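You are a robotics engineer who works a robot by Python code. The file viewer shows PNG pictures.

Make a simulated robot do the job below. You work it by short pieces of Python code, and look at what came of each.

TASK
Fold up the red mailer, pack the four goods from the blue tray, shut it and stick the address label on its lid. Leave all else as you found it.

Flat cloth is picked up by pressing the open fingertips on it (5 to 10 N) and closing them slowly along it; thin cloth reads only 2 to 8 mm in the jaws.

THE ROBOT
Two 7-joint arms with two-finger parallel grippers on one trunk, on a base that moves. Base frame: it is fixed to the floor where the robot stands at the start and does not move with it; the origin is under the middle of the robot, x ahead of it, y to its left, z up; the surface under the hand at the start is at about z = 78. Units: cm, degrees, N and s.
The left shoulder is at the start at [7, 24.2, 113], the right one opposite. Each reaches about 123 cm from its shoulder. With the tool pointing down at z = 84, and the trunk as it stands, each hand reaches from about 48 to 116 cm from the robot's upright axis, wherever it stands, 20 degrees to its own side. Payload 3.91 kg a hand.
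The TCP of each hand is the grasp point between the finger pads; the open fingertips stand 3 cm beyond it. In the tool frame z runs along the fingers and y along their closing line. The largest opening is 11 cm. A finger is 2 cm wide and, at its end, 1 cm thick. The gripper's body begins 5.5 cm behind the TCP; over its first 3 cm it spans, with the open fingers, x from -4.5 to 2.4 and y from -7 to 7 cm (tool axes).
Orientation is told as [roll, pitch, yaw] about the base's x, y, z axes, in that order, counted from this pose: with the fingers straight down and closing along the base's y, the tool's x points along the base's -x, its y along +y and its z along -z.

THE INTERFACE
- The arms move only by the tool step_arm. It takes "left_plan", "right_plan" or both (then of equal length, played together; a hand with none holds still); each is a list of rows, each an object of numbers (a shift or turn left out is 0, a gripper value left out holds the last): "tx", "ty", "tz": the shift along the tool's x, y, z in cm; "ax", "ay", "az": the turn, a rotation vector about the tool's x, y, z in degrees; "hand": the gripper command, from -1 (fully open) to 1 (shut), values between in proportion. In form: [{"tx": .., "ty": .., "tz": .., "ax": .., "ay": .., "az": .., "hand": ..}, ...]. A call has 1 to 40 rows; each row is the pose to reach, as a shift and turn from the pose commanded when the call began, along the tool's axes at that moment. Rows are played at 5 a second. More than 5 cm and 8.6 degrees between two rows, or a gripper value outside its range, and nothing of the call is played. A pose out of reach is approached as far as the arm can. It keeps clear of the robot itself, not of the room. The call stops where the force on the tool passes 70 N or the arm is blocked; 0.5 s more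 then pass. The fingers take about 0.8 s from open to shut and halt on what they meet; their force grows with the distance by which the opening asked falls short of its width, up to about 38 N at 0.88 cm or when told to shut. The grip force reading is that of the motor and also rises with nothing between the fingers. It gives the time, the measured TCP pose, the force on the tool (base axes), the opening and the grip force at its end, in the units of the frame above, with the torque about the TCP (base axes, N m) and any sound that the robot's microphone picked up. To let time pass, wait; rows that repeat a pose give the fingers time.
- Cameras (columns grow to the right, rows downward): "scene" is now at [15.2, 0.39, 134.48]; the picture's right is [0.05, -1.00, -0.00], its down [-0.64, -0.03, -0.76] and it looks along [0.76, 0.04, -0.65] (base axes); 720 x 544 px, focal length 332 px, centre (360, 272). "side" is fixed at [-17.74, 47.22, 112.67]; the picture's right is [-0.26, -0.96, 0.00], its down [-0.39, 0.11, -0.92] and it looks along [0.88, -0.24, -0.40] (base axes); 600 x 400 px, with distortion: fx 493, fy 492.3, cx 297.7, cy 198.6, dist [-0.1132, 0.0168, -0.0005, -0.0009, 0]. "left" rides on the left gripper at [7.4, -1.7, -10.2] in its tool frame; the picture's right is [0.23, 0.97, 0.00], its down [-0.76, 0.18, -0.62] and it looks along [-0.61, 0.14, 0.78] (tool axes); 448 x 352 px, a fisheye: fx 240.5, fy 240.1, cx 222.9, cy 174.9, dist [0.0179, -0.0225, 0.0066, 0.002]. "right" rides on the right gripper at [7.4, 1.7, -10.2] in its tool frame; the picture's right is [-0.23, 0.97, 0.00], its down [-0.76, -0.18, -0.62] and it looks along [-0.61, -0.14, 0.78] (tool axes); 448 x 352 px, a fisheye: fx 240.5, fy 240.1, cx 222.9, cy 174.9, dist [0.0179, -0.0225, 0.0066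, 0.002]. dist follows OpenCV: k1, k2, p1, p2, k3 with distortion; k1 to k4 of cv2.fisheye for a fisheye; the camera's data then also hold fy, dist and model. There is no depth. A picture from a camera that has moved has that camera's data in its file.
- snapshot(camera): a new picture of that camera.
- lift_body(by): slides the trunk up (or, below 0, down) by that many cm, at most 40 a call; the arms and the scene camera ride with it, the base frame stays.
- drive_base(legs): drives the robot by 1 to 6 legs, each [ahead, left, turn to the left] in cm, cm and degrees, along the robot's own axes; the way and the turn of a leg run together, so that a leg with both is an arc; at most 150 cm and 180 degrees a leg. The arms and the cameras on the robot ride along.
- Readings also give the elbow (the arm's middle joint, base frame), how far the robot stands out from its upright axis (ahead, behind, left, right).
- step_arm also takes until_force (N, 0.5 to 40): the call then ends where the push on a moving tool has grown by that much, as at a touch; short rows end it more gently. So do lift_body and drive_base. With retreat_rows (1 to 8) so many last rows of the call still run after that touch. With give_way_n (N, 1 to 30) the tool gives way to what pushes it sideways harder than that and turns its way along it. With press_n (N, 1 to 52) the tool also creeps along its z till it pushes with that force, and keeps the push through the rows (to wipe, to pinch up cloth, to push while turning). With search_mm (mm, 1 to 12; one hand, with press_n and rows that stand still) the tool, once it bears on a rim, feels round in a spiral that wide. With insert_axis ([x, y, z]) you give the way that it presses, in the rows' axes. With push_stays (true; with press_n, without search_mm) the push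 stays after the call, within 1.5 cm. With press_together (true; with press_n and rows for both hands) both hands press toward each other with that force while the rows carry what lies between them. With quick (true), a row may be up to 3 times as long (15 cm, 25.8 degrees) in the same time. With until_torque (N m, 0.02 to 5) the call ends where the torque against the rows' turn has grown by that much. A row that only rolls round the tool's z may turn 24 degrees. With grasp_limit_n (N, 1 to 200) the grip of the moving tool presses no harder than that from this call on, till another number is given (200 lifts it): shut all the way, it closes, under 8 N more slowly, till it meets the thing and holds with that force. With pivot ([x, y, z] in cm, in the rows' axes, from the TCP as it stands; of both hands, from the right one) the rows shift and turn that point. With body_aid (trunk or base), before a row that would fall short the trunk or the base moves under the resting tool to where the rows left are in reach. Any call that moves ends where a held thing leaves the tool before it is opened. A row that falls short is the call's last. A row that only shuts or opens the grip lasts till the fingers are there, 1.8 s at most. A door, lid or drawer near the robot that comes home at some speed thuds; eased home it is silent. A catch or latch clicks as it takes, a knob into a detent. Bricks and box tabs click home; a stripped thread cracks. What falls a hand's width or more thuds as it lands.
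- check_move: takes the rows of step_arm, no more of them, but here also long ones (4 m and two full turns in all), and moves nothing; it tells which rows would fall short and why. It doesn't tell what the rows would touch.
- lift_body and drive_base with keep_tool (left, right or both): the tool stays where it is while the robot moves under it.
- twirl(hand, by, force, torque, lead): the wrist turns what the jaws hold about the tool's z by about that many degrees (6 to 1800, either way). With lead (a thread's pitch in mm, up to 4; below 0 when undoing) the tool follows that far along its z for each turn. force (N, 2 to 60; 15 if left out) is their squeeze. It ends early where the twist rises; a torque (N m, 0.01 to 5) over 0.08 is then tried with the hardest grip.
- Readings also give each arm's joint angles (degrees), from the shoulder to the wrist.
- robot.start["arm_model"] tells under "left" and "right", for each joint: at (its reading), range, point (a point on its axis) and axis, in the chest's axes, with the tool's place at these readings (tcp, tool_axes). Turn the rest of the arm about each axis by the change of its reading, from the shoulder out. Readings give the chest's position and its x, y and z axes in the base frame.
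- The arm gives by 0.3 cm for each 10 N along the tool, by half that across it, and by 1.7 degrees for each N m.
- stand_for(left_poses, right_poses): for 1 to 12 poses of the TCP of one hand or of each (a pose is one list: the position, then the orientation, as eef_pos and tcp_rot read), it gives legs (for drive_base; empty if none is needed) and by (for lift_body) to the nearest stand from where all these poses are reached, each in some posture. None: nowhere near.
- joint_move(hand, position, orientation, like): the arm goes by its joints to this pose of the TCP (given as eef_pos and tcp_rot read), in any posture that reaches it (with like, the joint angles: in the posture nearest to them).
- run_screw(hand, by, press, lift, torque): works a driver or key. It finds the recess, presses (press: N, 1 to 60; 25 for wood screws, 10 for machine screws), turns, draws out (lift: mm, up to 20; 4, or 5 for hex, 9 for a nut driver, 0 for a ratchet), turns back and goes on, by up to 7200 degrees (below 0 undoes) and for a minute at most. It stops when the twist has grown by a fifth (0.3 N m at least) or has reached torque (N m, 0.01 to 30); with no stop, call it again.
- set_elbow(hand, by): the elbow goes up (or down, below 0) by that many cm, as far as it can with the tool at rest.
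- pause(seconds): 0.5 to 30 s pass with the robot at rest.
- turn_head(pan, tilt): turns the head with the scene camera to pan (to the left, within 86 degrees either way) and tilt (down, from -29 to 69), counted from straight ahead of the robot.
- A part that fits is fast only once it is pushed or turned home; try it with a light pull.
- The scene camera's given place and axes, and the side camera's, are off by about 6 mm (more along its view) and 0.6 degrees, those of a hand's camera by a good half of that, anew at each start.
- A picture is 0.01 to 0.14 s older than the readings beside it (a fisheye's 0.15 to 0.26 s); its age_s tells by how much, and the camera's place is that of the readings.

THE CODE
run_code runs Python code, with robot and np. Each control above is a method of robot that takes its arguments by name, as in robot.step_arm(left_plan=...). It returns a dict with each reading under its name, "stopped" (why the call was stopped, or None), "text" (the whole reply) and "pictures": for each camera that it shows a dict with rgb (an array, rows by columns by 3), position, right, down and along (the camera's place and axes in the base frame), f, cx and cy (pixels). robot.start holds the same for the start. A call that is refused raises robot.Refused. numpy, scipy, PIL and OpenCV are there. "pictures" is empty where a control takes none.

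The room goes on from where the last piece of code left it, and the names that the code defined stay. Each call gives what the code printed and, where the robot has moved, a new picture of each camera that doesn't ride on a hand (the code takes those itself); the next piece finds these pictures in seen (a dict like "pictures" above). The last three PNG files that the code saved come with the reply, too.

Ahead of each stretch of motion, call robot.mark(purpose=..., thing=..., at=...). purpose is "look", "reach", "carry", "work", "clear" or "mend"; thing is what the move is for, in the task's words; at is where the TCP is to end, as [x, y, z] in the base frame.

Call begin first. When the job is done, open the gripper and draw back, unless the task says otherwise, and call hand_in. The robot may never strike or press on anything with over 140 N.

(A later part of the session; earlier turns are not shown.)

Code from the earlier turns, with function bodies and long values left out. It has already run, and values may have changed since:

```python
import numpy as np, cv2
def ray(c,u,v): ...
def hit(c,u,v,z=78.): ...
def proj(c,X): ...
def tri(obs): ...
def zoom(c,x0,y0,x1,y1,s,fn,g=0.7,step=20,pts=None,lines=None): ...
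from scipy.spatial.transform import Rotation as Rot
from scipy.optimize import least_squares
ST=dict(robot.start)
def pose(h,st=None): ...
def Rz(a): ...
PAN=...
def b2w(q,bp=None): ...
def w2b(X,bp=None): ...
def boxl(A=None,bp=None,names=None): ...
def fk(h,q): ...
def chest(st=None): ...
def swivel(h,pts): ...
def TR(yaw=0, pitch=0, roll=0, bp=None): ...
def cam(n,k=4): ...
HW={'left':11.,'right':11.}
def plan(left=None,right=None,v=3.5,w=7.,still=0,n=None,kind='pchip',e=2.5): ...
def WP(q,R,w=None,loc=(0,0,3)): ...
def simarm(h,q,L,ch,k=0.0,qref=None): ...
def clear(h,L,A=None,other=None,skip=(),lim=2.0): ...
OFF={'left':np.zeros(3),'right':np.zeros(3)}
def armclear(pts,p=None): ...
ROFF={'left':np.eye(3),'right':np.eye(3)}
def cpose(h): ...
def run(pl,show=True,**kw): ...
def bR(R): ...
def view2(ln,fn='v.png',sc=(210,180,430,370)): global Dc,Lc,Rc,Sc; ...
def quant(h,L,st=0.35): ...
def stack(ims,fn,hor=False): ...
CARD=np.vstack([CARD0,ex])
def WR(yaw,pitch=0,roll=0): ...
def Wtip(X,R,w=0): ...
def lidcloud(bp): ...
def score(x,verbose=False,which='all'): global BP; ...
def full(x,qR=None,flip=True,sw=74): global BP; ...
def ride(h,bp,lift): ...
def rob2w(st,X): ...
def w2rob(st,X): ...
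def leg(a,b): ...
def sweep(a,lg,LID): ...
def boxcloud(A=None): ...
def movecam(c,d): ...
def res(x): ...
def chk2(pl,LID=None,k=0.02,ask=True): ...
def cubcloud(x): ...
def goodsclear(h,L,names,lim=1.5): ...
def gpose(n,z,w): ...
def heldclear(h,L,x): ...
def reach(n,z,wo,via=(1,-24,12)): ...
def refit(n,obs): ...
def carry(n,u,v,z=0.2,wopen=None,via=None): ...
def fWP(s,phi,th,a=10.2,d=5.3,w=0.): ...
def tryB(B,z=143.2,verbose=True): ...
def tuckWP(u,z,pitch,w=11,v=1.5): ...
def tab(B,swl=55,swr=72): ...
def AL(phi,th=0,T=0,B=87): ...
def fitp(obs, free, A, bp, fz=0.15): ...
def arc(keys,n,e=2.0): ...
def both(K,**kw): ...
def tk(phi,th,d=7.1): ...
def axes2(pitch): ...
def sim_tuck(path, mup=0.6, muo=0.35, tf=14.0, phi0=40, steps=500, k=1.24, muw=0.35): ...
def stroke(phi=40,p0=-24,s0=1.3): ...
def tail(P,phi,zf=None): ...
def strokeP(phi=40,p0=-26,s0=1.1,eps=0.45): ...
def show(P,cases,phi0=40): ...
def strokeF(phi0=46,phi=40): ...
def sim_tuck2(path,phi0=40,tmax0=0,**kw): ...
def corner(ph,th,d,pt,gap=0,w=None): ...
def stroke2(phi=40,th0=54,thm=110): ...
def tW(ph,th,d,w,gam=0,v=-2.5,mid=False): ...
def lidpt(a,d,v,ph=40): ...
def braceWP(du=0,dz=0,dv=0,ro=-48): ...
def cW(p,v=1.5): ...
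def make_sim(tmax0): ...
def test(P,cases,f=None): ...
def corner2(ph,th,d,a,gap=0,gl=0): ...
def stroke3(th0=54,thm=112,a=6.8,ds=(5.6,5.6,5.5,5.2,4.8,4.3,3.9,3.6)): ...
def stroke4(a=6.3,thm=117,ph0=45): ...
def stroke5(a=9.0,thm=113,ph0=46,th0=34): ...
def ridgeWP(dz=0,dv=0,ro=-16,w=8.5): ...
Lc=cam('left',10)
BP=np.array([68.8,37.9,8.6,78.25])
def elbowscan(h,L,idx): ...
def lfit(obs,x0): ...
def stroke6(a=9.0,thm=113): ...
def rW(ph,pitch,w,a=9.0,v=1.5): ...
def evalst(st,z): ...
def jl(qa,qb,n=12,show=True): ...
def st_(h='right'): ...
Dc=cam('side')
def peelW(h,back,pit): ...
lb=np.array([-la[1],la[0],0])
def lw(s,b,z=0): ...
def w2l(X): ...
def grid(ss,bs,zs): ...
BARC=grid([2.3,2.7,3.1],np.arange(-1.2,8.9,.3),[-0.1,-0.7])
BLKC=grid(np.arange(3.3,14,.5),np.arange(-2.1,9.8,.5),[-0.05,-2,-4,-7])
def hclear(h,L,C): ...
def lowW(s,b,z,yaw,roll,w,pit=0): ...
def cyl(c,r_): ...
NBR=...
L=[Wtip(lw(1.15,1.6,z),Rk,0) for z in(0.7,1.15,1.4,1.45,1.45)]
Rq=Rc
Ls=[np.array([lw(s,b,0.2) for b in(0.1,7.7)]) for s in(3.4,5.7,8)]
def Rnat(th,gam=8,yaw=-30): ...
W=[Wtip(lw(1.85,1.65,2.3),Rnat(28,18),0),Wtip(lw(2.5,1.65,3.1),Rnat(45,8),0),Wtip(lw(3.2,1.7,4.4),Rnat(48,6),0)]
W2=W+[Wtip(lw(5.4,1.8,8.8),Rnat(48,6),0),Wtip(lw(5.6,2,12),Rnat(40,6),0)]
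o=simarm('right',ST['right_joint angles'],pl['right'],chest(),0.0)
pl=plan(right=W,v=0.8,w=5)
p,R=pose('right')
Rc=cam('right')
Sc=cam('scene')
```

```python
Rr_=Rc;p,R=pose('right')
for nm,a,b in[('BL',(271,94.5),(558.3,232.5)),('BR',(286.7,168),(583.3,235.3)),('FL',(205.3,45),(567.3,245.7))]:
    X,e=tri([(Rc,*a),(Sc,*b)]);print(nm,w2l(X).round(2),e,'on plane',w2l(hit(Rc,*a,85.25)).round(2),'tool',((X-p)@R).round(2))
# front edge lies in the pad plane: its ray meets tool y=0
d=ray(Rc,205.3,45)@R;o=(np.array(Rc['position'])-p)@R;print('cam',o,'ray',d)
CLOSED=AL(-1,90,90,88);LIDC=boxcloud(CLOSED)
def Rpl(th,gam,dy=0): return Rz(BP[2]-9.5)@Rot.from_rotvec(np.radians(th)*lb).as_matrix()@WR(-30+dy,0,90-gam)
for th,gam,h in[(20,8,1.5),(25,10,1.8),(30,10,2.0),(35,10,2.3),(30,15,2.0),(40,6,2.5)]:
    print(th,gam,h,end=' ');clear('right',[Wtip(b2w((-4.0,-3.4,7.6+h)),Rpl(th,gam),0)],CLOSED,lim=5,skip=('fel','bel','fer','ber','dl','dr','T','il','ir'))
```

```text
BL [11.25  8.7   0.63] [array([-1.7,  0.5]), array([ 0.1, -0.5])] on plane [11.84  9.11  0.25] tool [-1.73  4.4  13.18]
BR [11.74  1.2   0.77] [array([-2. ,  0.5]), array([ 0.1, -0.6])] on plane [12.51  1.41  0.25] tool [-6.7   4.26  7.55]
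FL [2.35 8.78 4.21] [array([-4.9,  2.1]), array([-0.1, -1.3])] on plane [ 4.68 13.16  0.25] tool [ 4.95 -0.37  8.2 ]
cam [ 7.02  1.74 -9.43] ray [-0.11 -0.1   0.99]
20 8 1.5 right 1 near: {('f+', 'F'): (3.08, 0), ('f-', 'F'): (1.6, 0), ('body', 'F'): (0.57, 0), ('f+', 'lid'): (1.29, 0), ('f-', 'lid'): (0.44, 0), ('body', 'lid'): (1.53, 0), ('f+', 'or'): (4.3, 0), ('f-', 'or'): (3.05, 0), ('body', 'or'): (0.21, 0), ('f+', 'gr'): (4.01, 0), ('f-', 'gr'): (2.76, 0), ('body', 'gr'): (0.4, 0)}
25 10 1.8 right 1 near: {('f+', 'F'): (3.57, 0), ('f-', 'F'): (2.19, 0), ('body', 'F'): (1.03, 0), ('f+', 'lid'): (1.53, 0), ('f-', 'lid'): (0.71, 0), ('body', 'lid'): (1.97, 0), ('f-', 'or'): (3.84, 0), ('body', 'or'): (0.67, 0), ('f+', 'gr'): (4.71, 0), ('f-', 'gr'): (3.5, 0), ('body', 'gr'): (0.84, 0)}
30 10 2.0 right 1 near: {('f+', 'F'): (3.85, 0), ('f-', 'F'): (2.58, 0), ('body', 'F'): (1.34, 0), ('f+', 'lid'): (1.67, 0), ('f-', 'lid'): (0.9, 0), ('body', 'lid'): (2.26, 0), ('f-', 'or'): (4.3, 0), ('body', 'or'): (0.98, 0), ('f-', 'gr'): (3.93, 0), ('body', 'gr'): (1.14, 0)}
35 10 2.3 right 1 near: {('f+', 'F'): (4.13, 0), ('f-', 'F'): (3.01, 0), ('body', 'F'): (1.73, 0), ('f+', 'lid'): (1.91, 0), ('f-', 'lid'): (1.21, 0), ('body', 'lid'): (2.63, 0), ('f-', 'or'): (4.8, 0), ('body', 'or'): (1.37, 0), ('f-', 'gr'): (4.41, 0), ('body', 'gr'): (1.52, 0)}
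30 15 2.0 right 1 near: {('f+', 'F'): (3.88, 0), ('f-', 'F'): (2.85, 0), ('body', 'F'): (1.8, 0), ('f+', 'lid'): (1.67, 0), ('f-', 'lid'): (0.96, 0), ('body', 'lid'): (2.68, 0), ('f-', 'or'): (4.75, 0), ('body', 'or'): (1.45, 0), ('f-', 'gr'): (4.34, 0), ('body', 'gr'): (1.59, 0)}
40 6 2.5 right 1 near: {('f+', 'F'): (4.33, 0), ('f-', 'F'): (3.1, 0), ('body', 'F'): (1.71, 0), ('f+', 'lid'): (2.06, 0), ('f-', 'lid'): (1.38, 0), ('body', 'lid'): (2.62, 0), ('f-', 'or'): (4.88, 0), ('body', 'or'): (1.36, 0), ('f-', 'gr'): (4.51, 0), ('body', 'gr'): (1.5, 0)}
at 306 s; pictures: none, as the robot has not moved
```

```python
def showsim(h,L,k=0.0,step=2):
    o=simarm(h,ST[h+'_joint angles'],L,chest(),k);Q=np.array([x[0] for x in o])
    for i in list(range(0,len(L),step))+[len(L)-1]:
        x,l=o[i],L[i];print(i,x[0].round(),'el',x[1][3].round(),'wr',x[1][5].round(),'tip',(l[0]+l[1]@[0,0,3]).round(),'sw %.0f'%swivel(h,fk(h,x[0])[2]),'clr',np.round(armclear(x[1],l[0]),1))
    print('max dq',np.abs(np.diff(Q,axis=0)).max(0).round())
RP=Rpl(32,13,-4)
hovP=b2w((-4.2,-3.4,7.6+10))
W=[Wtip((102,-43.5,96),Rnat(46,10),0),Wtip((98,-29,104),Rnat(42,20),0),Wtip((88,0,104),Rpl(38,26,-4),0),Wtip((73,25,100),Rpl(34,18,-4),0),Wtip(hovP,RP,0)]
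pl=plan(right=W,v=4.0)
for k in(0,0.02): showsim('right',pl['right'],k,3)
hclear('right',pl['right'],dict(card=CARD,nbr=NBR))
```

```text
0 [ 49.  53. -66.  51. 141. -58.  36.] el [ 51. -67. 121.] wr [ 97. -62. 102.] tip [102. -44.  90.] sw 89 clr [ 7.6 96.5 11.1]
3 [ 56.  57. -69.  62. 135. -59.  46.] el [ 51. -69. 126.] wr [ 98. -59. 112.] tip [101. -41.  99.] sw 88 clr [11.5 96.5 10.2]
6 [ 62.  58. -74.  74. 127. -55.  59.] el [ 52. -69. 129.] wr [ 97. -48. 118.] tip [ 99. -31. 104.] sw 88 clr [13.  96.5 10.6]
9 [ 65.  55. -79.  83. 117. -47.  73.] el [ 55. -66. 129.] wr [ 93. -36. 119.] tip [ 95. -20. 104.] sw 88 clr [13.7 96.5 11.7]
12 [ 69.  50. -85.  88. 106. -42.  89.] el [ 58. -62. 130.] wr [ 90. -25. 120.] tip [ 92. -10. 104.] sw 89 clr [13.8 96.5 13.4]
15 [ 73.  43. -90.  92.  94. -37. 106.] el [ 61. -57. 131.] wr [ 85. -14. 120.] tip [ 88.   1. 104.] sw 90 clr [11.7 88.3 15.9]
18 [ 74.  36. -94.  96.  76. -32. 126.] el [ 64. -51. 130.] wr [ 79.  -4. 118.] tip [ 82.  11. 103.] sw 90 clr [11.3 77.4 19.8]
21 [ 68.  29. -92.  97.  51. -33. 147.] el [ 64. -44. 125.] wr [ 71.   5. 115.] tip [ 76.  21. 101.] sw 85 clr [ 8.8 66.9 24.8]
24 [ 60.  20. -88.  97.  30. -38. 159.] el [ 61. -37. 117.] wr [ 63.  13. 111.] tip [69. 29. 98.] sw 74 clr [ 7.  57.1 30.6]
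27 [ 54.  15. -86.  95.  18. -40. 163.] el [ 58. -33. 112.] wr [ 58.  17. 108.] tip [65. 34. 96.] sw 68 clr [ 7.8 51.7 34.6]
27 [ 54.  15. -86.  95.  18. -40. 163.] el [ 58. -33. 112.] wr [ 58.  17. 108.] tip [65. 34. 96.] sw 68 clr [ 7.8 51.7 34.6]
max dq [3. 3. 2. 5. 9. 2. 8.]
0 [ 49.  53. -64.  51. 140. -59.  37.] el [ 51. -66. 121.] wr [ 97. -62. 102.] tip [102. -44.  90.] sw 88 clr [ 7.5 96.5 11.1]
3 [ 53.  57. -63.  62. 131. -60.  48.] el [ 51. -69. 125.] wr [ 98. -59. 112.] tip [101. -41.  99.] sw 85 clr [11.1 96.5 10.2]
6 [ 56.  57. -64.  74. 121. -58.  62.] el [ 52. -69. 126.] wr [ 97. -48. 118.] tip [ 99. -31. 104.] sw 82 clr [12.1 96.5 10.6]
9 [ 57.  53. -66.  83. 109. -53.  76.] el [ 54. -66. 125.] wr [ 93. -36. 119.] tip [ 95. -20. 104.] sw 80 clr [12.1 96.5 11.7]
12 [ 58.  48. -69.  88.  96. -50.  91.] el [ 56. -62. 124.] wr [ 90. -25. 120.] tip [ 92. -10. 104.] sw 78 clr [12.  96.5 13.4]
15 [ 59.  41. -70.  92.  84. -49. 106.] el [ 58. -56. 122.] wr [ 85. -14. 120.] tip [ 88.   1. 104.] sw 75 clr [11.3 88.3 15.9]
18 [ 57.  34. -71.  96.  69. -47. 119.] el [ 59. -50. 119.] wr [ 79.  -4. 118.] tip [ 82.  11. 103.] sw 71 clr [ 9.  77.4 19.8]
21 [ 51.  26. -69.  97.  50. -46. 131.] el [ 58. -44. 113.] wr [ 71.   5. 115.] tip [ 76.  21. 101.] sw 63 clr [ 5.7 66.9 24.8]
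24 [ 43.  17. -67.  97.  32. -47. 137.] el [ 53. -36. 106.] wr [ 63.  13. 111.] tip [69. 29. 98.] sw 52 clr [ 7.  57.1 30.6]
27 [ 36.  10. -64.  95.  21. -47. 137.] el [ 48. -31. 101.] wr [ 58.  17. 108.] tip [65. 34. 96.] sw 43 clr [ 9.9 51.7 34.6]
27 [ 36.  10. -64.  95.  21. -47. 137.] el [ 48. -31. 101.] wr [ 58.  17. 108.] tip [65. 34. 96.] sw 43 clr [ 9.9 51.7 34.6]
max dq [3. 3. 1. 5. 6. 2. 5.]
{}
at 306 s; pictures: none, as the robot has not moved
```

```python
hovP=b2w((-4.3,-3.4,7.6+9.5))
W=[Wtip((102,-43.5,96),Rnat(46,10),0),Wtip((98,-29,105),Rnat(42,20),0),Wtip((87,2,107),Rpl(38,26,-4),0),Wtip((71,28,104),Rpl(34,19,-4),0),Wtip(hovP,RP,0)]
plR=plan(right=W,v=4.0)
pl2=plan(right=W+[Wtip(b2w((-4.3,-3.4,7.6+2.1)),RP,0)],v=4.0)
for k in(0,0.02): showsim('right',pl2['right'][0:],k,4)
# left: rise off the ridge and stand above the lid's back left
pl_,Rl=pose('left');OFF['left']=np.array([0,0,-0.9])
WL=[(pl_+[0,0.1,2.0],Rl,8.44),WP((3.5,10.5,13.5),TR(-115,0,-8),5),WP((4,7,15),TR(-135,0,0),2)]
plL=plan(left=WL,v=2.5)
showsim('left',plL['left'],0.0,3)
clear('left',plL['left'],CLOSED,other=[Wtip(hovP,RP,0)],lim=5,skip=('fel','bel','fer','ber','dl','dr','T','il','ir'))
for q in[(2,-1.2,7.6),(-4.3,-3,7.6),(5,-3,7.6)]:
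    print(q,end=' ');clear('left',[WP(q,TR(-135,0,0),2)],CLOSED,other=[Wtip(b2w((-4.3,-3.4,7.6+2.1)),RP,0)],lim=6,skip=tuple(PAN))
```

```text
0 [ 49.  53. -66.  51. 141. -58.  36.] el [ 51. -67. 121.] wr [ 97. -62. 102.] tip [102. -44.  90.] sw 89 clr [ 7.6 96.5 11.1]
4 [ 58.  58. -71.  67. 132. -57.  51.] el [ 52. -69. 128.] wr [ 98. -55. 115.] tip [101. -38. 102.] sw 88 clr [12.4 96.5 10.2]
8 [ 65.  56. -77.  81. 120. -50.  70.] el [ 54. -68. 130.] wr [ 94. -40. 121.] tip [ 96. -23. 106.] sw 88 clr [14.8 96.5 11.4]
12 [ 71.  50. -85.  90. 104. -43.  92.] el [ 58. -62. 131.] wr [ 89. -24. 123.] tip [ 91.  -9. 107.] sw 89 clr [14.7 96.5 13.7]
16 [ 75.  40. -92.  95.  88. -37. 116.] el [ 63. -54. 132.] wr [ 82.  -9. 123.] tip [ 85.   6. 107.] sw 90 clr [12.8 82.9 17.5]
20 [ 74.  30. -94.  98.  62. -35. 143.] el [ 65. -45. 130.] wr [ 73.   4. 121.] tip [ 77.  20. 106.] sw 88 clr [13.9 68.  23.6]
24 [ 63.  19. -89.  98.  30. -41. 162.] el [ 63. -35. 120.] wr [ 61.  15. 115.] tip [ 68.  31. 102.] sw 76 clr [ 9.5 54.9 31.8]
28 [ 51.  14. -89.  89.  12. -35. 167.] el [ 57. -32. 110.] wr [ 58.  17. 101.] tip [65. 34. 89.] sw 69 clr [ 6.5 51.7 34.7]
29 [ 51.  14. -89.  89.  12. -34. 167.] el [ 56. -32. 109.] wr [ 58.  17. 100.] tip [65. 34. 88.] sw 68 clr [ 6.4 51.7 34.7]
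max dq [4. 3. 2. 5. 9. 3. 7.]
0 [ 49.  53. -64.  51. 139. -59.  37.] el [ 51. -66. 121.] wr [ 97. -62. 102.] tip [102. -44.  90.] sw 88 clr [ 7.5 96.5 11.1]
4 [ 54.  57. -64.  67. 127. -59.  53.] el [ 51. -69. 126.] wr [ 98. -55. 115.] tip [101. -38. 102.] sw 84 clr [11.8 96.5 10.2]
8 [ 57.  55. -65.  81. 113. -54.  73.] el [ 53. -67. 126.] wr [ 94. -40. 121.] tip [ 96. -23. 106.] sw 81 clr [13.4 96.5 11.4]
12 [ 60.  48. -69.  90.  96. -51.  94.] el [ 57. -62. 125.] wr [ 89. -24. 123.] tip [ 91.  -9. 107.] sw 78 clr [14.  96.5 13.7]
16 [ 60.  38. -71.  95.  79. -50. 114.] el [ 60. -54. 122.] wr [ 82.  -9. 123.] tip [ 85.   6. 107.] sw 73 clr [12.8 82.9 17.5]
20 [ 57.  27. -70.  98.  58. -50. 130.] el [ 60. -44. 117.] wr [ 73.   4. 121.] tip [ 77.  20. 106.] sw 66 clr [ 9.9 68.  23.6]
24 [ 46.  15. -69.  98.  31. -50. 141.] el [ 55. -34. 108.] wr [ 61.  15. 115.] tip [ 68.  31. 102.] sw 54 clr [ 8.2 54.9 31.8]
28 [ 34.  10. -66.  89.  18. -40. 138.] el [ 46. -32. 100.] wr [ 58.  17. 101.] tip [65. 34. 89.] sw 43 clr [ 8.9 51.7 34.7]
29 [ 33.  10. -65.  89.  18. -39. 136.] el [ 45. -31.  99.] wr [ 58.  17. 100.] tip [65. 34. 88.] sw 42 clr [ 9.  51.7 34.7]
max dq [4. 3. 1. 5. 8. 3. 5.]
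0 [ 35.  43. -38.  74.  69. -85. -83.] el [ 18.  54. 111.] wr [ 68.  57. 106.] tip [69. 51. 85.] sw 61 clr [58.4 11.4 23.1]
3 [ 38.  44. -39.  78.  68. -88. -87.] el [ 19.  55. 113.] wr [ 69.  55. 112.] tip [69. 50. 90.] sw 61 clr [56.9 10.4 22.4]
6 [  41.   44.  -44.   81.   64.  -90. -101.] el [ 21.  55. 115.] wr [ 70.  51. 114.] tip [71. 49. 92.] sw 63 clr [53.8 10.7 21.3]
9 [  44.   43.  -49.   84.   59.  -92. -111.] el [ 22.  55. 116.] wr [ 72.  46. 115.] tip [72. 46. 93.] sw 65 clr [49.8 11.3 21.1]
10 [  45.   43.  -50.   84.   59.  -92. -112.] el [ 23.  55. 116.] wr [ 72.  45. 115.] tip [72. 45. 93.] sw 65 clr [49.4 11.3 21.1]
max dq [1. 1. 2. 2. 2. 2. 5.]
left 11 near: {('f-', 'F'): (4.31, 0), ('f+', 'B'): (1.12, 0), ('f+', 'lid'): (0.85, 0), ('f-', 'lid'): (0.77, 0), ('f+', 'ol'): (-0.22, 0), ('f-', 'ol'): (-0.24, 0), ('f+', 'gl'): (-0.14, 0), ('f-', 'gl'): (-0.18, 0)}
(2, -1.2, 7.6) left 1 near: {('f+', 'otherhand'): (5.2, 0), ('f-', 'otherhand'): (4.49, 0), ('body', 'otherhand'): (4.44, 0)}
(-4.3, -3, 7.6) left 1 near: {('f+', 'otherhand'): (-0.34, 0), ('f-', 'otherhand'): (0.02, 0), ('body', 'otherhand'): (-0.83, 0), ('wrist', 'otherhand'): (2.22, 0)}
(5, -3, 7.6) left 1 near: {('f-', 'otherhand'): (5.92, 0), ('body', 'otherhand'): (5.04, 0)}
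at 306 s; pictures: none, as the robot has not moved
```

```python
N=len(plR['right']);nl=12
LL=plan(left=WL,n=nl)['left'];c0=cpose('left')
pl={'right':plR['right'],'left':quant('left',[(c0[0],c0[1],HW['left'])]*(N-nl)+LL)}
chk2(pl,LIDC,k=0.01)
robot.mark(purpose='carry',thing='address label to the lid of the red mailer',at=[round(float(a),1) for a in pl['right'][-1][0]])
r=run(pl);st_()
view2(boxl(CLOSED,names=['lid','F']),'v.png',sc=(220,190,380,330))
```

```text
{'right': 28, 'left': 28} every row is in reach
   right arm card/leftwall/backwall/box [ 7.5 51.7 10.2 19.1] q [ 45.  14. -76.  95.  19. -43. 151.] sw 56.0
   left arm card/leftwall/backwall/box [49.4 10.6 21.1 16.9] q [  44.   43.  -49.   84.   58.  -92. -112.] sw 64.0
t 312.8 stopped: None
  left tip(b) [ 3.94  6.92 14.42] rpy [  -0.5    0.3 -126.2] F(b) [-0.16 -0.38  1.1 ] T [ 0.01 -0.03 -0.04] w 2.14 gf 0.2 
     el [21.64, 55.64, 115.5] q [44.2, 44.2, -50.0, 87.4, 58.0, -92.4, -109.8]
  right tip(b) [-4.36 -3.4  17.11] rpy [ 53.7  22.5 -39.8] F(b) [-0.63  1.21 -1.1 ] T [0.   0.03 0.01] w 0.0 gf 38.0 
     el [54.26, -33.65, 107.34] q [46.6, 14.8, -77.6, 97.2, 17.4, -43.6, 154.6]
  >> left joints allow a turn about the tool's z of: [60.0, -330.0]
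  >> right joints allow a turn about the tool's z of: [60.0, -360.0]
   right err(b) [-0.07  0.    0.01] swivel 58 clear [ 8.4  51.7  34.98] chest z 143.05
   left err(b) [-0.06 -0.11 -0.58] swivel 65 clear [49.14 10.15 21.45] chest z 143.05
tip [65.   33.88 95.36] swivel 58 clear [ 8.4 51.7 35. ] chest z 143.05
Traceback (most recent call last):
  File "code193", line 7, in <module>
    view2(boxl(CLOSED,names=['lid','F']),'v.png',sc=(220,190,380,330))
    ~~~~~^^^^^^^^^^^^^^^^^^^^^^^^^^^^^^^^^^^^^^^^^^^^^^^^^^^^^^^^^^^^^
  File "code79", line 10, in view2
    a=np.hstack([zoom(Lc,0,0,448,260,1.9,None,0.6,lines=ln,step=40),zoom(Rc,0,0,448,260,1.9,None,0.6,lines=ln,step=40)])
                 ~~~~^^^^^^^^^^^^^^^^^^^^^^^^^^^^^^^^^^^^^^^^^^^^^^
  File "code3", line 7, in zoom
    im=cv2.warpAffine(gam(img,g),M,(int((x1-x0)*s),int((y1-y0)*s)),flags=cv2.INTER_CUBIC)
                      ~~~^^^^^^^
TypeError: 'int' object is not callable
at 313 s; pictures: scene, side
```

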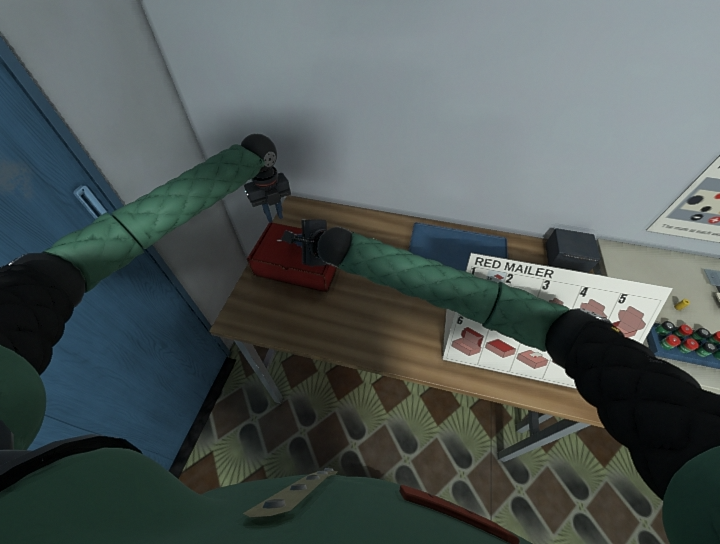

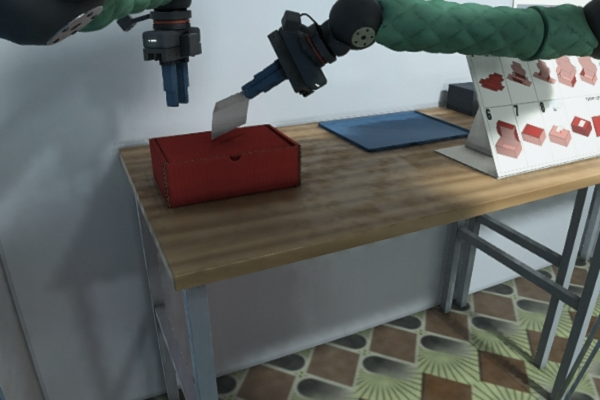

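```python
def gam(img,g): return (255*(np.asarray(img,float)/255)**g).astype(np.uint8)
view2([],'v.png',sc=(220,190,380,330))
stack([zoom(Dc,190,75,290,165,8,None,0.7,step=10),zoom(Lc,120,60,360,250,4,None,0.7,step=10)],'v2.png',True);
```

```text
at 313 s; pictures: v.png, v2.png
```

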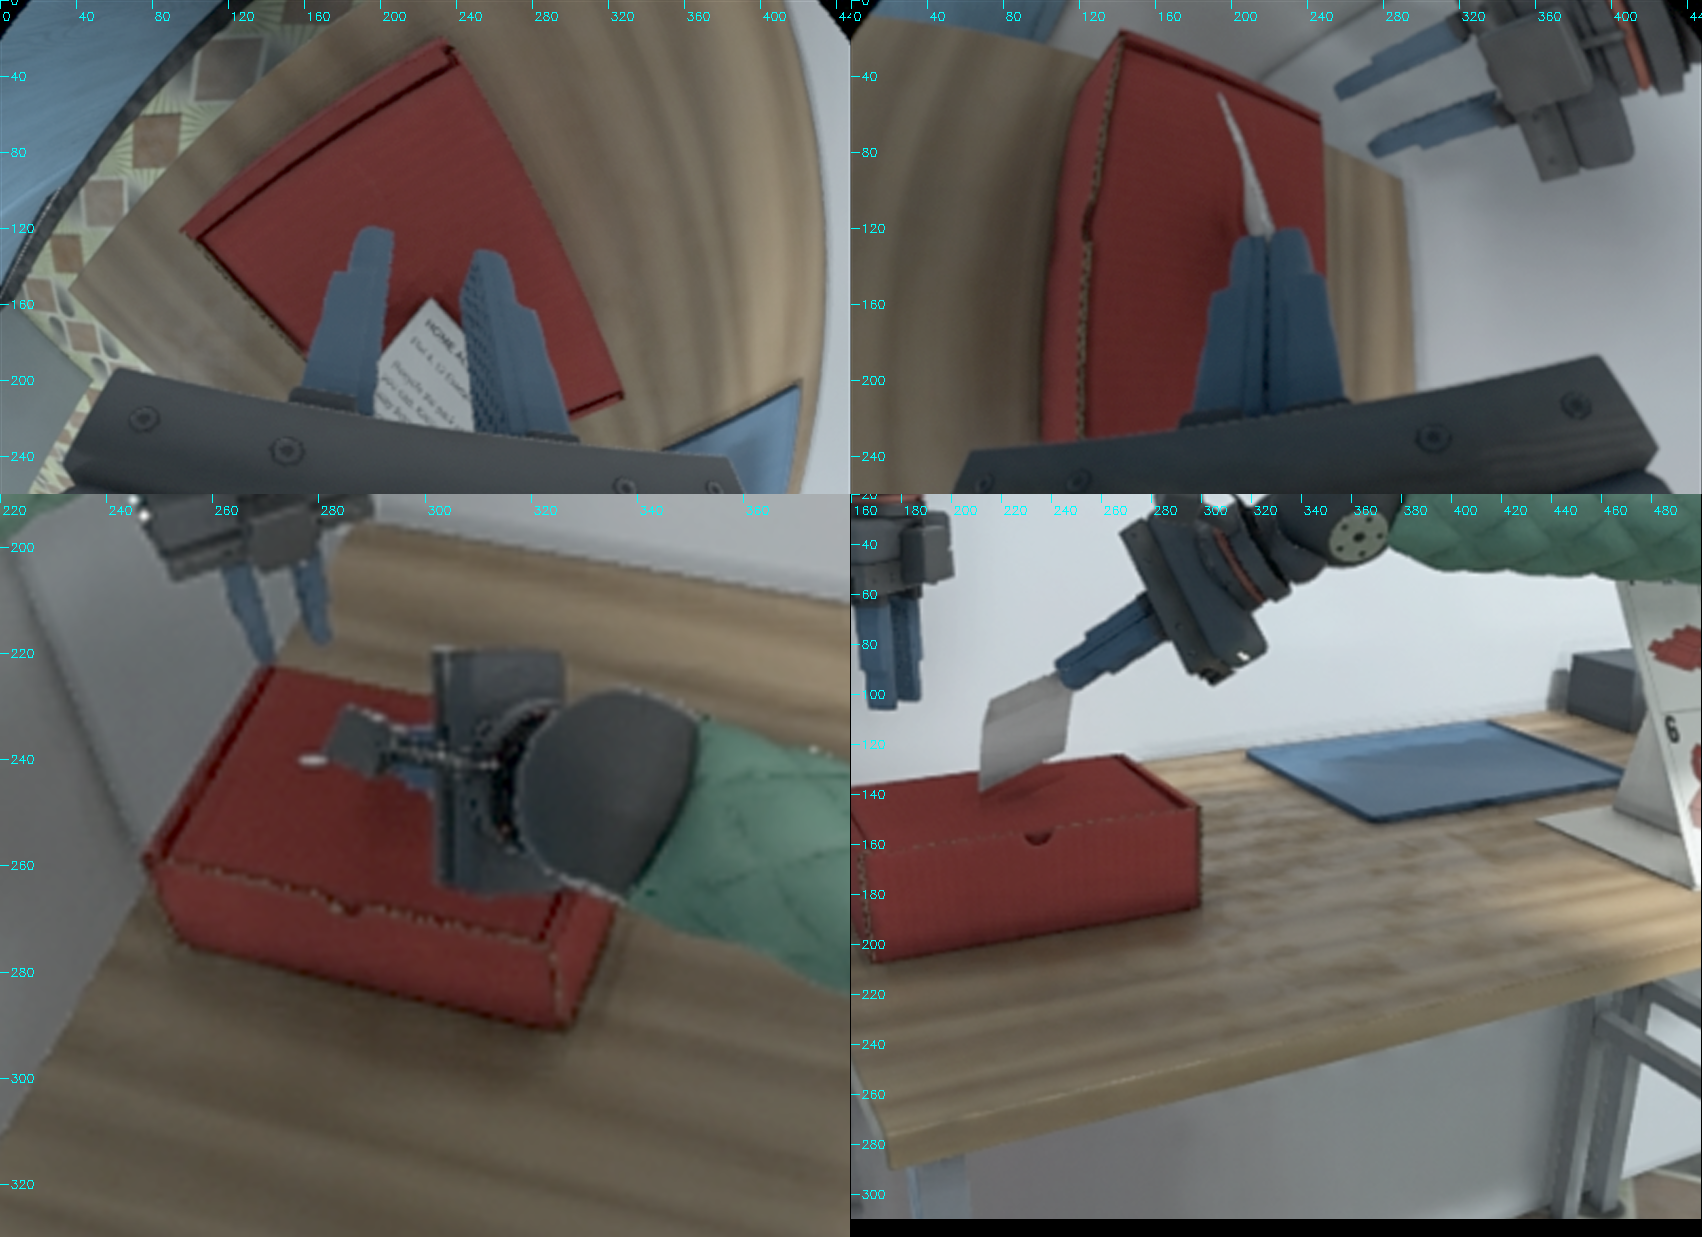

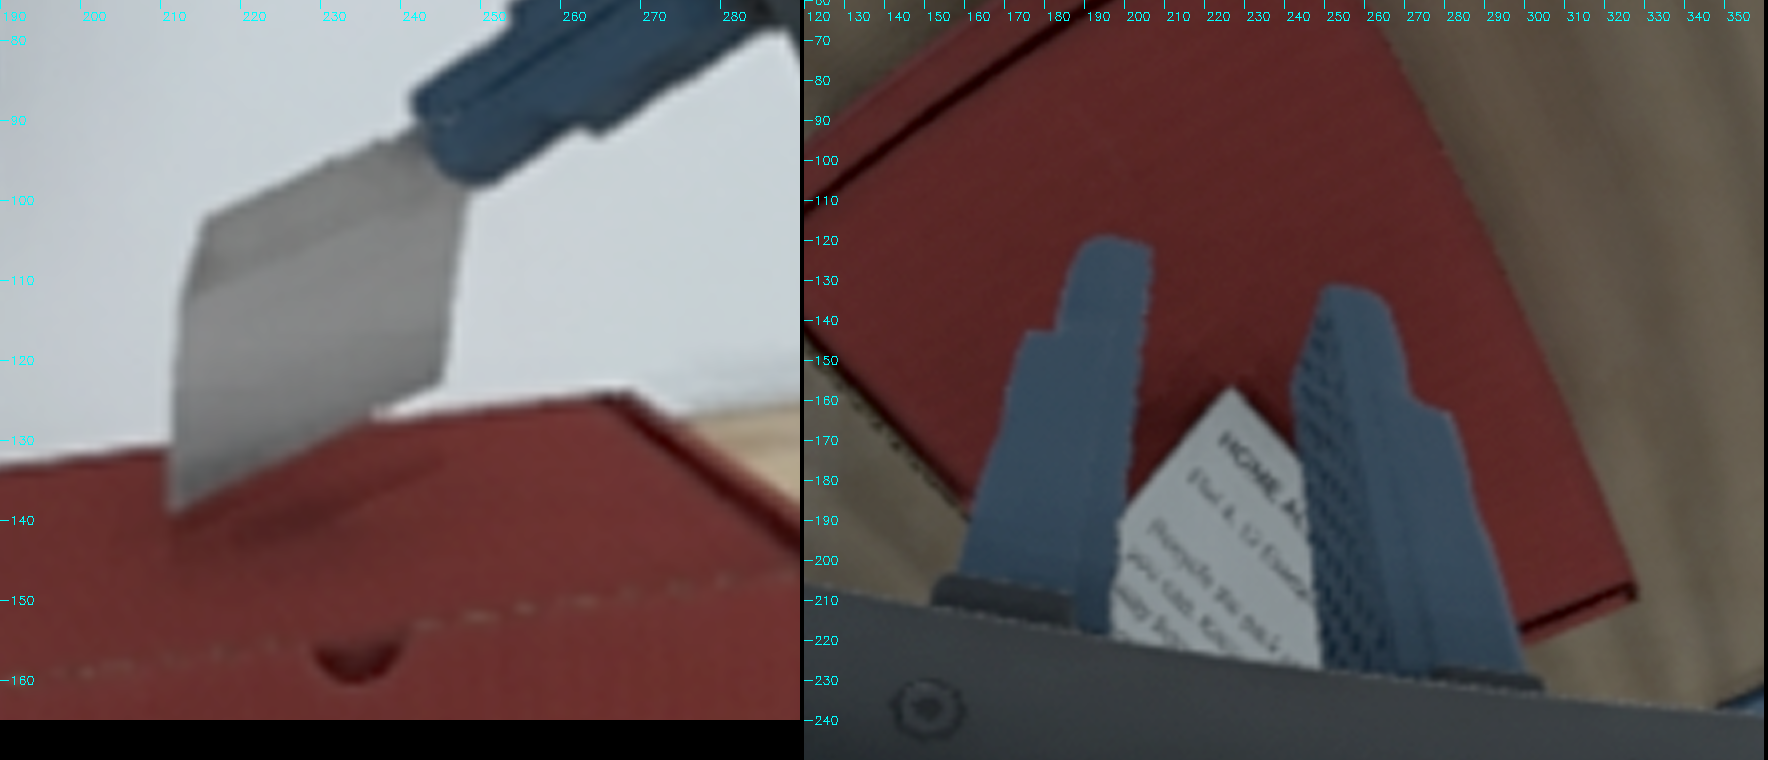

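```python
BLp,e=tri([(Dc,211.3,139.3),(Lc,226.7,156.3)]);print('BL',w2b(BLp).round(2),e)
FLp,e=tri([(Dc,215.7,102),(Rc,194,49),(Sc,274,240.3)]);print('FL',w2b(FLp).round(2),e,np.linalg.norm(BLp-FLp))
p,R=pose('right');print('tip',w2b(p+R@[0,0,3]),'side px',proj(Dc,p+R@[0,0,3]))
# BR: on the side ray, 7.62 from BL
d=ray(Dc,245.5,122.5);o=np.array(Dc['position']);ts=np.linspace(80,110,600);X=o+ts[:,None]*d;dd=np.linalg.norm(X-BLp,axis=1)
print('min dist',dd.min())
for i in np.where(np.diff(np.sign(dd-7.62)))[0]: print('BR',w2b(X[i]).round(2),'to tip',np.linalg.norm(X[i]-p-R@[0,0,3]).round(2),'left px',proj(Lc,X[i]).round(),proj(Lc,(X[i]*0.25+BLp*0.75)).round())
ln=boxl(CLOSED,names=['lid','gl','gr','F'])
stack([zoom(Lc,80,10,340,230,3.4,None,0.7,step=20,lines=ln),zoom(Rc,90,0,270,240,3.1,None,0.7,step=20,lines=ln,pts=np.array([BLp,FLp]))],'v.png',True)
zoom(Dc,140,80,320,215,6,'v2.png',0.7,step=10,lines=ln);
```

```text
BL [1.22 1.9  7.86] [array([-0.3,  0.2]), array([0.3, 0.6])]
FL [-6.28  2.45 16.5 ] [array([ 0. , -0.2]), array([-0.3,  1.7]), array([-0.4, -0.1])] 11.456136641162233
tip [-4.36 -3.4  17.11] side px [[245.64  92.68]]
min dist 7.104679134805845
BR [-2.61 -3.7  11.36] to tip 6.01 left px [[223. 229.]] [[226. 176.]]
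BR [ 2.46 -5.32  9.94] to tip 10.08 left px [[272. 211.]] [[239. 171.]]
at 313 s; pictures: v.png, v2.png
```

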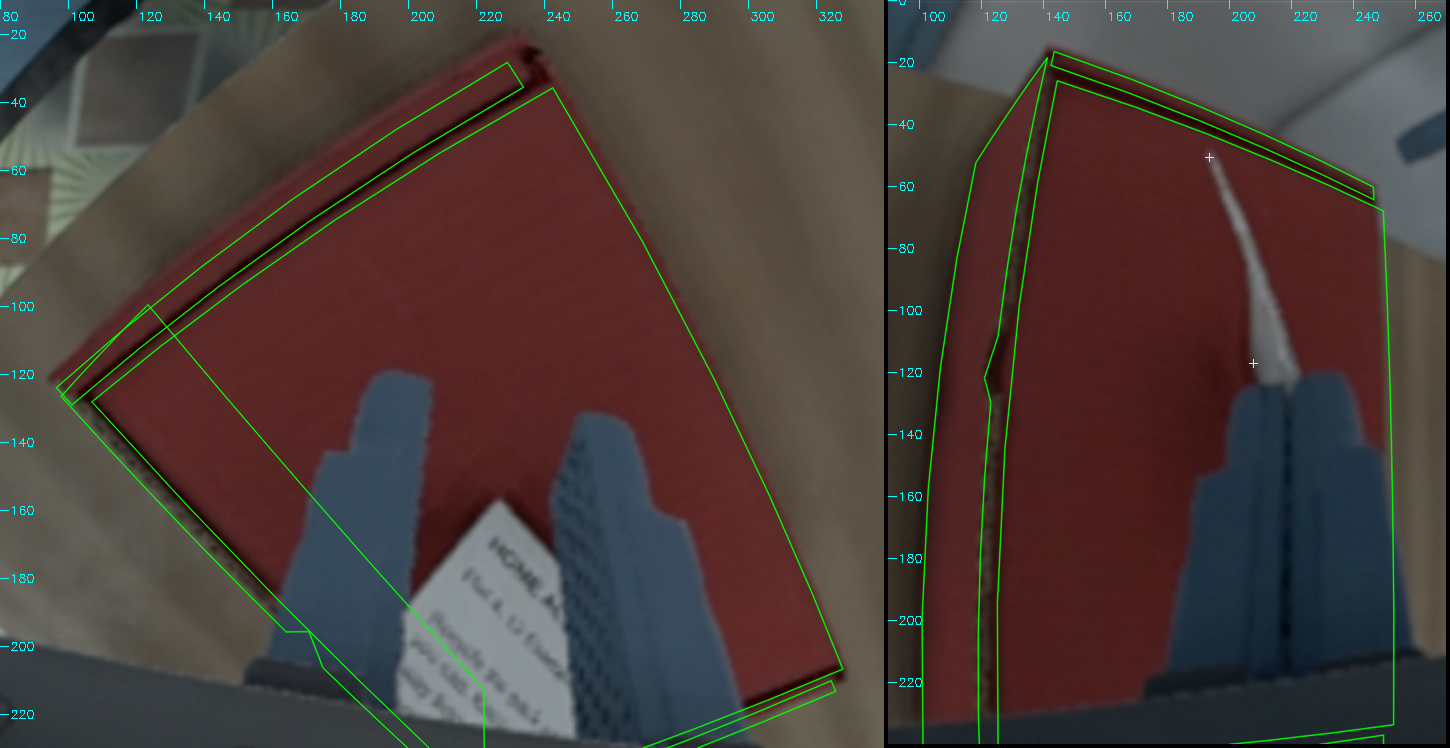

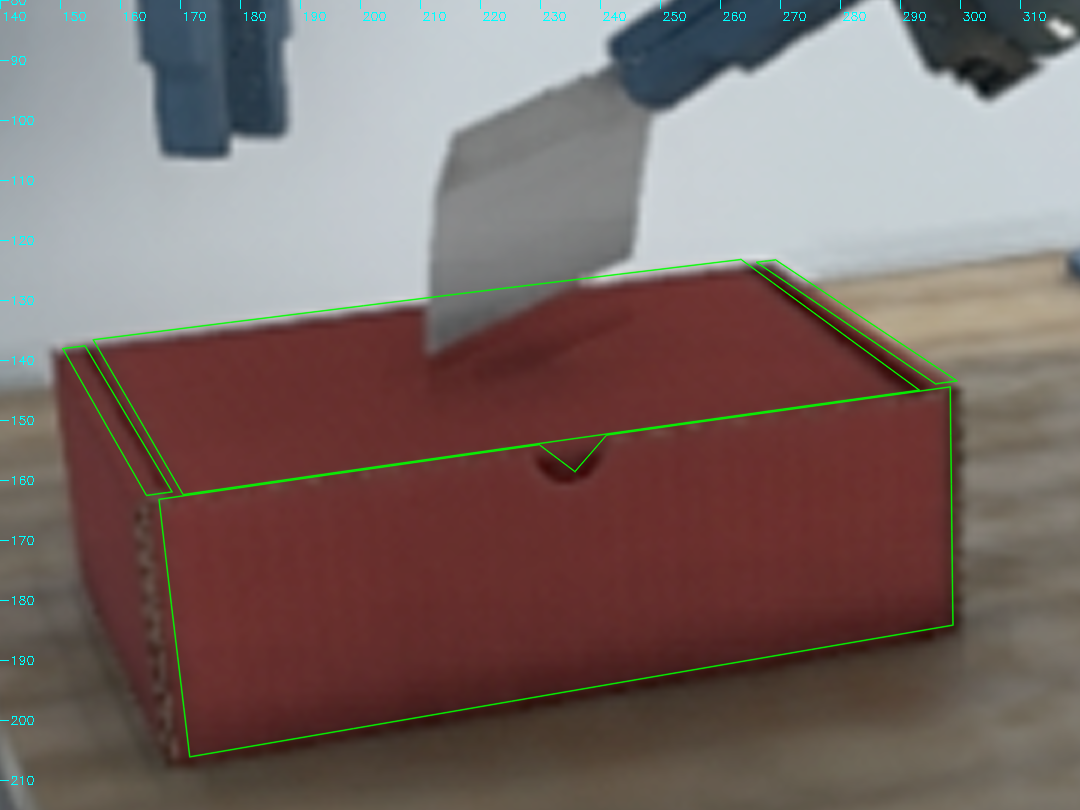

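```python
p,R=pose('right');tp=p+R@[0,0,3]
BRp=b2w((2.5,-5.35,10.1));BLq=BLp+[0,0,0.15]
LT={k:(X-tp)@R for k,X in dict(FL=FLp+[0,0,0.1],BL=BLq,BR=BRp).items()};print(LT);g0=(R.T@[0,0,1.])[1];print('normal g',g0)
def labpts(tip,R_):
    s=(R_.T@[0,0,1.])[1]/g0;return {k:w2b(tip+R_@(q*[1,s,1])) for k,q in LT.items()}
def solve(sig,zf,uf=6.1,vc=-1.2):
    def f(x):
        R_=Rpl(x[0],x[1],x[2]);Q=labpts(b2w(x[3:]),R_);m=(Q['BL']+Q['BR'])/2;e1=Q['BL']-Q['FL']
        return [m[0]-uf,m[1]-vc,m[2]-zf,Q['BL'][2]-Q['BR'][2]+0.3,(Q['BL'][0]-Q['BR'][0])/7.6*5-e1[1]/11.4*5,(np.degrees(np.arctan2(-e1[2],e1[0]))-sig)/5]
    s=least_squares(f,[20,0,-4,-3,-3,13.]);R_=Rpl(*s.x[:3]);print(sig,s.x.round(2),{k:v.round(2) for k,v in labpts(b2w(s.x[3:]),R_).items()});return s.x
for sig in(25,30,35,40):
    x=solve(sig,8.4);clear('right',[Wtip(b2w(x[3:]),Rpl(*x[:3]),0)],CLOSED,lim=5,skip=('fel','bel','fer','ber','dl','dr','T','il','ir'))
    showsim('right',[Wtip(b2w(x[3:]),Rpl(*x[:3]),0)]*3,0,9)
```

```text
{'FL': array([ 5.03, -0.67,  3.54]), 'BL': array([-3.25, -2.3 , 11.24]), 'BR': array([-8.24, -1.09,  5.57])}
normal g 0.7445806446413831
25 [ 23.76 -13.35  -3.03  -3.07  -3.71  12.63] {'FL': array([-4.22,  2.37, 13.11]), 'BL': array([6.19, 2.65, 8.25]), 'BR': array([ 6.01, -5.05,  8.55])}
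right 1 near: {('f-', 'F'): (3.63, 0), ('body', 'F'): (-0.26, 0), ('f+', 'lid'): (4.77, 0), ('f-', 'lid'): (3.54, 0), ('body', 'lid'): (0.7, 0), ('f-', 'or'): (4.11, 0), ('body', 'or'): (-0.61, 0), ('f-', 'gr'): (3.92, 0), ('body', 'gr'): (-0.37, 0)}
0 [ 19.   6. -55.  87. -47. -15. 173.] el [ 34. -30.  93.] wr [54. 16. 92.] tip [66. 34. 91.] sw 25 clr [12.6 52.  36. ]
2 [ 19.   6. -55.  87. -47. -15. 173.] el [ 34. -30.  93.] wr [54. 16. 92.] tip [66. 34. 91.] sw 25 clr [12.6 52.  36. ]
max dq [0. 0. 0. 0. 0. 0. 0.]
30 [ 28.88 -13.13  -3.1   -2.66  -3.69  13.4 ] {'FL': array([-3.75,  2.39, 13.99]), 'BL': array([6.19, 2.65, 8.25]), 'BR': array([ 6.01, -5.05,  8.55])}
right 1 near: {('f-', 'F'): (4.85, 0), ('body', 'F'): (-0.1, 0), ('f-', 'lid'): (4.47, 0), ('body', 'lid'): (0.87, 0), ('body', 'or'): (-0.24, 0), ('body', 'gr'): (-0.07, 0)}
0 [ 24.   8. -59.  88. -35. -21. 171.] el [ 38. -31.  94.] wr [54. 16. 94.] tip [67. 34. 92.] sw 31 clr [11.4 52.  35.5]
2 [ 24.   8. -59.  88. -35. -21. 171.] el [ 38. -31.  94.] wr [54. 16. 94.] tip [67. 34. 92.] sw 31 clr [11.4 52.  35.5]
max dq [0. 0. 0. 0. 0. 0. 0.]
35 [ 33.99 -12.76  -3.17  -2.19  -3.66  14.14] {'FL': array([-3.22,  2.41, 14.83]), 'BL': array([6.18, 2.64, 8.25]), 'BR': array([ 6.02, -5.04,  8.55])}
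right 1 near: {('body', 'F'): (0.88, 0), ('body', 'lid'): (1.43, 0), ('body', 'or'): (0.8, 0), ('body', 'gr'): (0.78, 0)}
0 [ 27.   9. -62.  90. -25. -25. 169.] el [ 41. -32.  96.] wr [55. 16. 96.] tip [67. 34. 92.] sw 36 clr [10.4 52.1 34.9]
2 [ 27.   9. -62.  90. -25. -25. 169.] el [ 41. -32.  96.] wr [55. 16. 96.] tip [67. 34. 92.] sw 36 clr [10.4 52.1 34.9]
max dq [0. 0. 0. 0. 0. 0. 0.]
40 [ 39.09 -12.23  -3.23  -1.64  -3.64  14.83] {'FL': array([-2.6 ,  2.43, 15.61]), 'BL': array([6.17, 2.64, 8.25]), 'BR': array([ 6.03, -5.04,  8.55])}
right 1 near: {('body', 'F'): (2.17, 0), ('body', 'lid'): (2.53, 0), ('body', 'or'): (2.07, 0), ('body', 'gr'): (2.06, 0)}
0 [ 31.  11. -65.  91. -15. -29. 168.] el [ 44. -32.  98.] wr [56. 16. 99.] tip [68. 34. 93.] sw 40 clr [ 9.6 52.1 34.1]
2 [ 31.  11. -65.  91. -15. -29. 168.] el [ 44. -32.  98.] wr [56. 16. 99.] tip [68. 34. 93.] sw 40 clr [ 9.6 52.1 34.1]
max dq [0. 0. 0. 0. 0. 0. 0.]
at 313 s; pictures: none, as the robot has not moved
```

```python
def tipfor(th,ga,BLt,dy=-3.1):
    R_=Rpl(th,ga,dy);Q=labpts(b2w((0,0,0)),R_);return np.array(BLt)-Q['BL'],R_
for th,ga in[(20,6),(22,3),(25,5),(18,8)]:
    t_,R_=tipfor(th,ga,(6.1,2.6,8.4));print(th,ga,t_.round(2),{k:v.round(2) for k,v in labpts(b2w(t_),R_).items()})
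    clear('right',[Wtip(b2w(t_),R_,0)],CLOSED,lim=5,skip=('fel','bel','fer','ber','dl','dr','T','il','ir'))
t1,R1=tipfor(20,6,(6.1,2.6,8.4))
W=[Wtip(b2w((-3.6,-3.4,16.9)),Rpl(26,9.5,-3.5),0),Wtip(b2w(t1),R1,0)]
pl=plan(right=W,v=1.2,w=3.5)
for l in pl['right']: print(w2b(l[0]+l[1]@[0,0,3]).round(1),labpts(l[0]+l[1]@[0,0,3],l[1])['BL'].round(2))
chk2(pl,LIDC,k=0.01)
for th,ga,h in[(25,8,3.0),(28,8,2.6),(28,12,2.6),(25,12,3)]:
    print(th,ga,h,end=' ');clear('right',[Wtip(b2w((-3.65,-3.3,7.6+h)),Rpl(th,ga,-3.1),0)],CLOSED,lim=3,skip=('fel','bel','fer','ber','dl','dr','T','il','ir'))
```

```text
20 6 [-1.71 -3.21 15.47] {'FL': array([-3.41,  2.72, 14.82]), 'BL': array([6.1, 2.6, 8.4]), 'BR': array([ 6.77, -4.81, 10.35])}
right 1 near: {('body', 'F'): (4.41, 0), ('body', 'lid'): (4.59, 0), ('body', 'or'): (4.02, 0), ('body', 'gr'): (4.02, 0)}
22 3 [-1.79 -3.35 15.26] {'FL': array([-3.41,  2.62, 14.82]), 'BL': array([6.1, 2.6, 8.4]), 'BR': array([ 6.67, -4.89, 10.09])}
right 1 near: {('body', 'F'): (3.83, 0), ('body', 'lid'): (4.06, 0), ('body', 'or'): (3.46, 0), ('body', 'gr'): (3.46, 0)}
25 5 [-1.23 -3.27 15.88] {'FL': array([-2.93,  2.68, 15.46]), 'BL': array([6.1, 2.6, 8.4]), 'BR': array([ 6.85, -4.84, 10.16])}
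right 1 near: {('body', 'or'): (4.64, 0), ('body', 'gr'): (4.64, 0)}
18 8 [-1.74 -3.1  15.53] {'FL': array([-3.48,  2.79, 14.72]), 'BL': array([6.1, 2.6, 8.4]), 'BR': array([ 6.81, -4.76, 10.54])}
right 1 near: {('body', 'F'): (4.64, 0), ('body', 'lid'): (4.82, 0), ('body', 'or'): (4.26, 0), ('body', 'gr'): (4.26, 0)}
[-4.3 -3.4 17.1] [1.33 1.92 8.08]
[-4.2 -3.4 17.1] [1.69 1.99 8.28]
[-3.9 -3.4 17.1] [2.39 2.09 8.52]
[-3.6 -3.4 16.9] [3.15 2.18 8.72]
[-3.1 -3.4 16.6] [4.06 2.3  8.77]
[-2.4 -3.3 16. ] [5.18 2.47 8.6 ]
[-1.9 -3.2 15.6] [5.87 2.57 8.45]
[-1.7 -3.2 15.5] [6.1 2.6 8.4]
{'right': 8} every row is in reach
   right arm card/leftwall/backwall/box [ 8.2 51.7 33.6 13.8] q [ 34.  12. -68.  92.  -4. -32. 149.] sw 45.0
25 8 3.0 right 1 near: {('body', 'F'): (1.29, 0), ('f+', 'lid'): (2.74, 0), ('f-', 'lid'): (1.9, 0), ('body', 'lid'): (2.23, 0), ('body', 'or'): (0.93, 0), ('body', 'gr'): (1.12, 0)}
28 8 2.6 right 1 near: {('body', 'F'): (1.29, 0), ('f+', 'lid'): (2.31, 0), ('f-', 'lid'): (1.5, 0), ('body', 'lid'): (2.22, 0), ('body', 'or'): (0.93, 0), ('body', 'gr'): (1.11, 0)}
28 12 2.6 right 1 near: {('body', 'F'): (1.67, 0), ('f+', 'lid'): (2.31, 0), ('f-', 'lid'): (1.54, 0), ('body', 'lid'): (2.58, 0), ('body', 'or'): (1.32, 0), ('body', 'gr'): (1.49, 0)}
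25 12 3 right 1 near: {('body', 'F'): (1.69, 0), ('f+', 'lid'): (2.74, 0), ('f-', 'lid'): (1.93, 0), ('body', 'lid'): (2.61, 0), ('body', 'or'): (1.33, 0), ('body', 'gr'): (1.51, 0)}
at 313 s; pictures: scene, side
```

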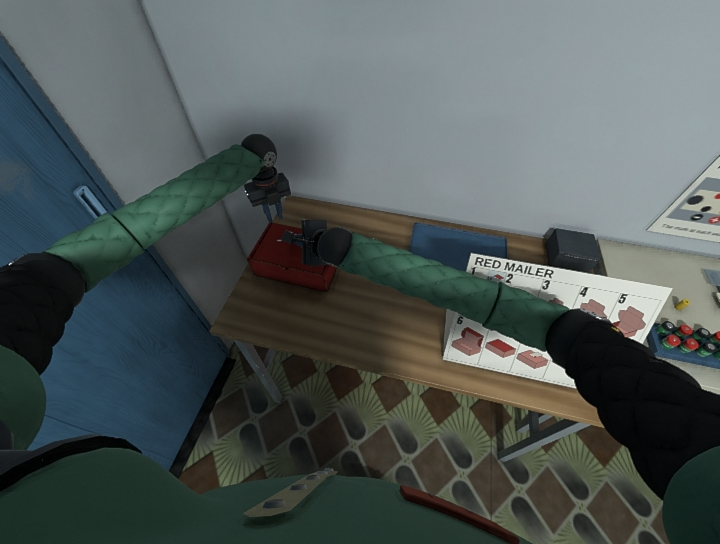

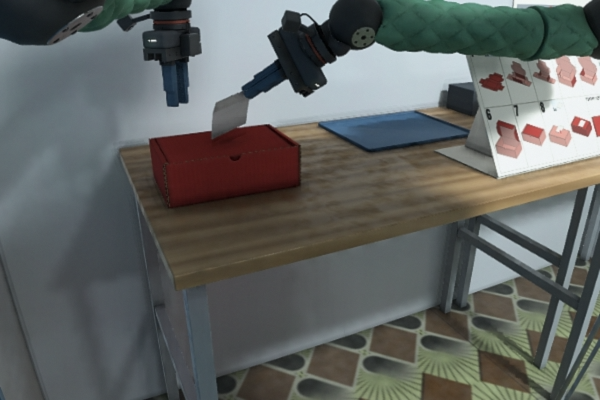

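```python
t1,R1=tipfor(20,6,(6.0,2.6,8.7))
W=[Wtip(b2w((-3.7,-3.4,17.1)),Rpl(26,9.5,-3.5),0),Wtip(b2w(t1),R1,0)]
pl=plan(right=W,v=1.2,w=3.5)
robot.mark(purpose='carry',thing='address label onto the lid',at=[round(float(a),1) for a in pl['right'][-1][0]])
r=run(pl);st_()
p,R=pose('right');Q=labpts(p+R@[0,0,3],R);print(Q)
view2([],'v.png',sc=(220,190,380,330));PT=b2w(np.array(list(Q.values())))
stack([zoom(Dc,180,75,280,165,8,None,0.7,step=10,pts=PT),zoom(Lc,140,60,380,250,4,None,0.7,step=10,pts=PT)],'v2.png',True);
```

```text
t 314.7 stopped: None
  left tip(b) [ 3.99  6.79 14.44] rpy [  -0.2    0.4 -126.3] F(b) [-1.06  0.36 -0.3 ] T [ 0.    0.01 -0.02] w 2.04 gf 0.0 
     el [22.06, 55.43, 115.43] q [44.1, 44.2, -50.0, 87.4, 57.8, -92.0, -109.8]
  right tip(b) [-1.96 -3.15 15.65] rpy [ 70.2  14.8 -35.5] F(b) [-0.21 -0.07 -0.8 ] T [ 0.03  0.01 -0.01] w 0.0 gf 37.4 
     el [45.62, -32.81, 99.19] q [33.7, 11.7, -66.7, 93.2, -4.0, -32.5, 147.2]
  >> right joints allow a turn about the tool's z of: [80.0, -360.0]
   right err(b) [-0.14  0.05 -0.13] swivel 44 clear [ 9.54 51.87 34.11] chest z 143.1
tip [67.34 34.49 93.9 ] swivel 44 clear [ 9.5 51.9 34.1] chest z 143.1
{'FL': array([-3.69,  2.77, 15.02]), 'BL': array([5.81, 2.72, 8.58]), 'BR': array([ 6.52, -4.7 , 10.51])}
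at 315 s; pictures: scene, side, v.png, v2.png
```

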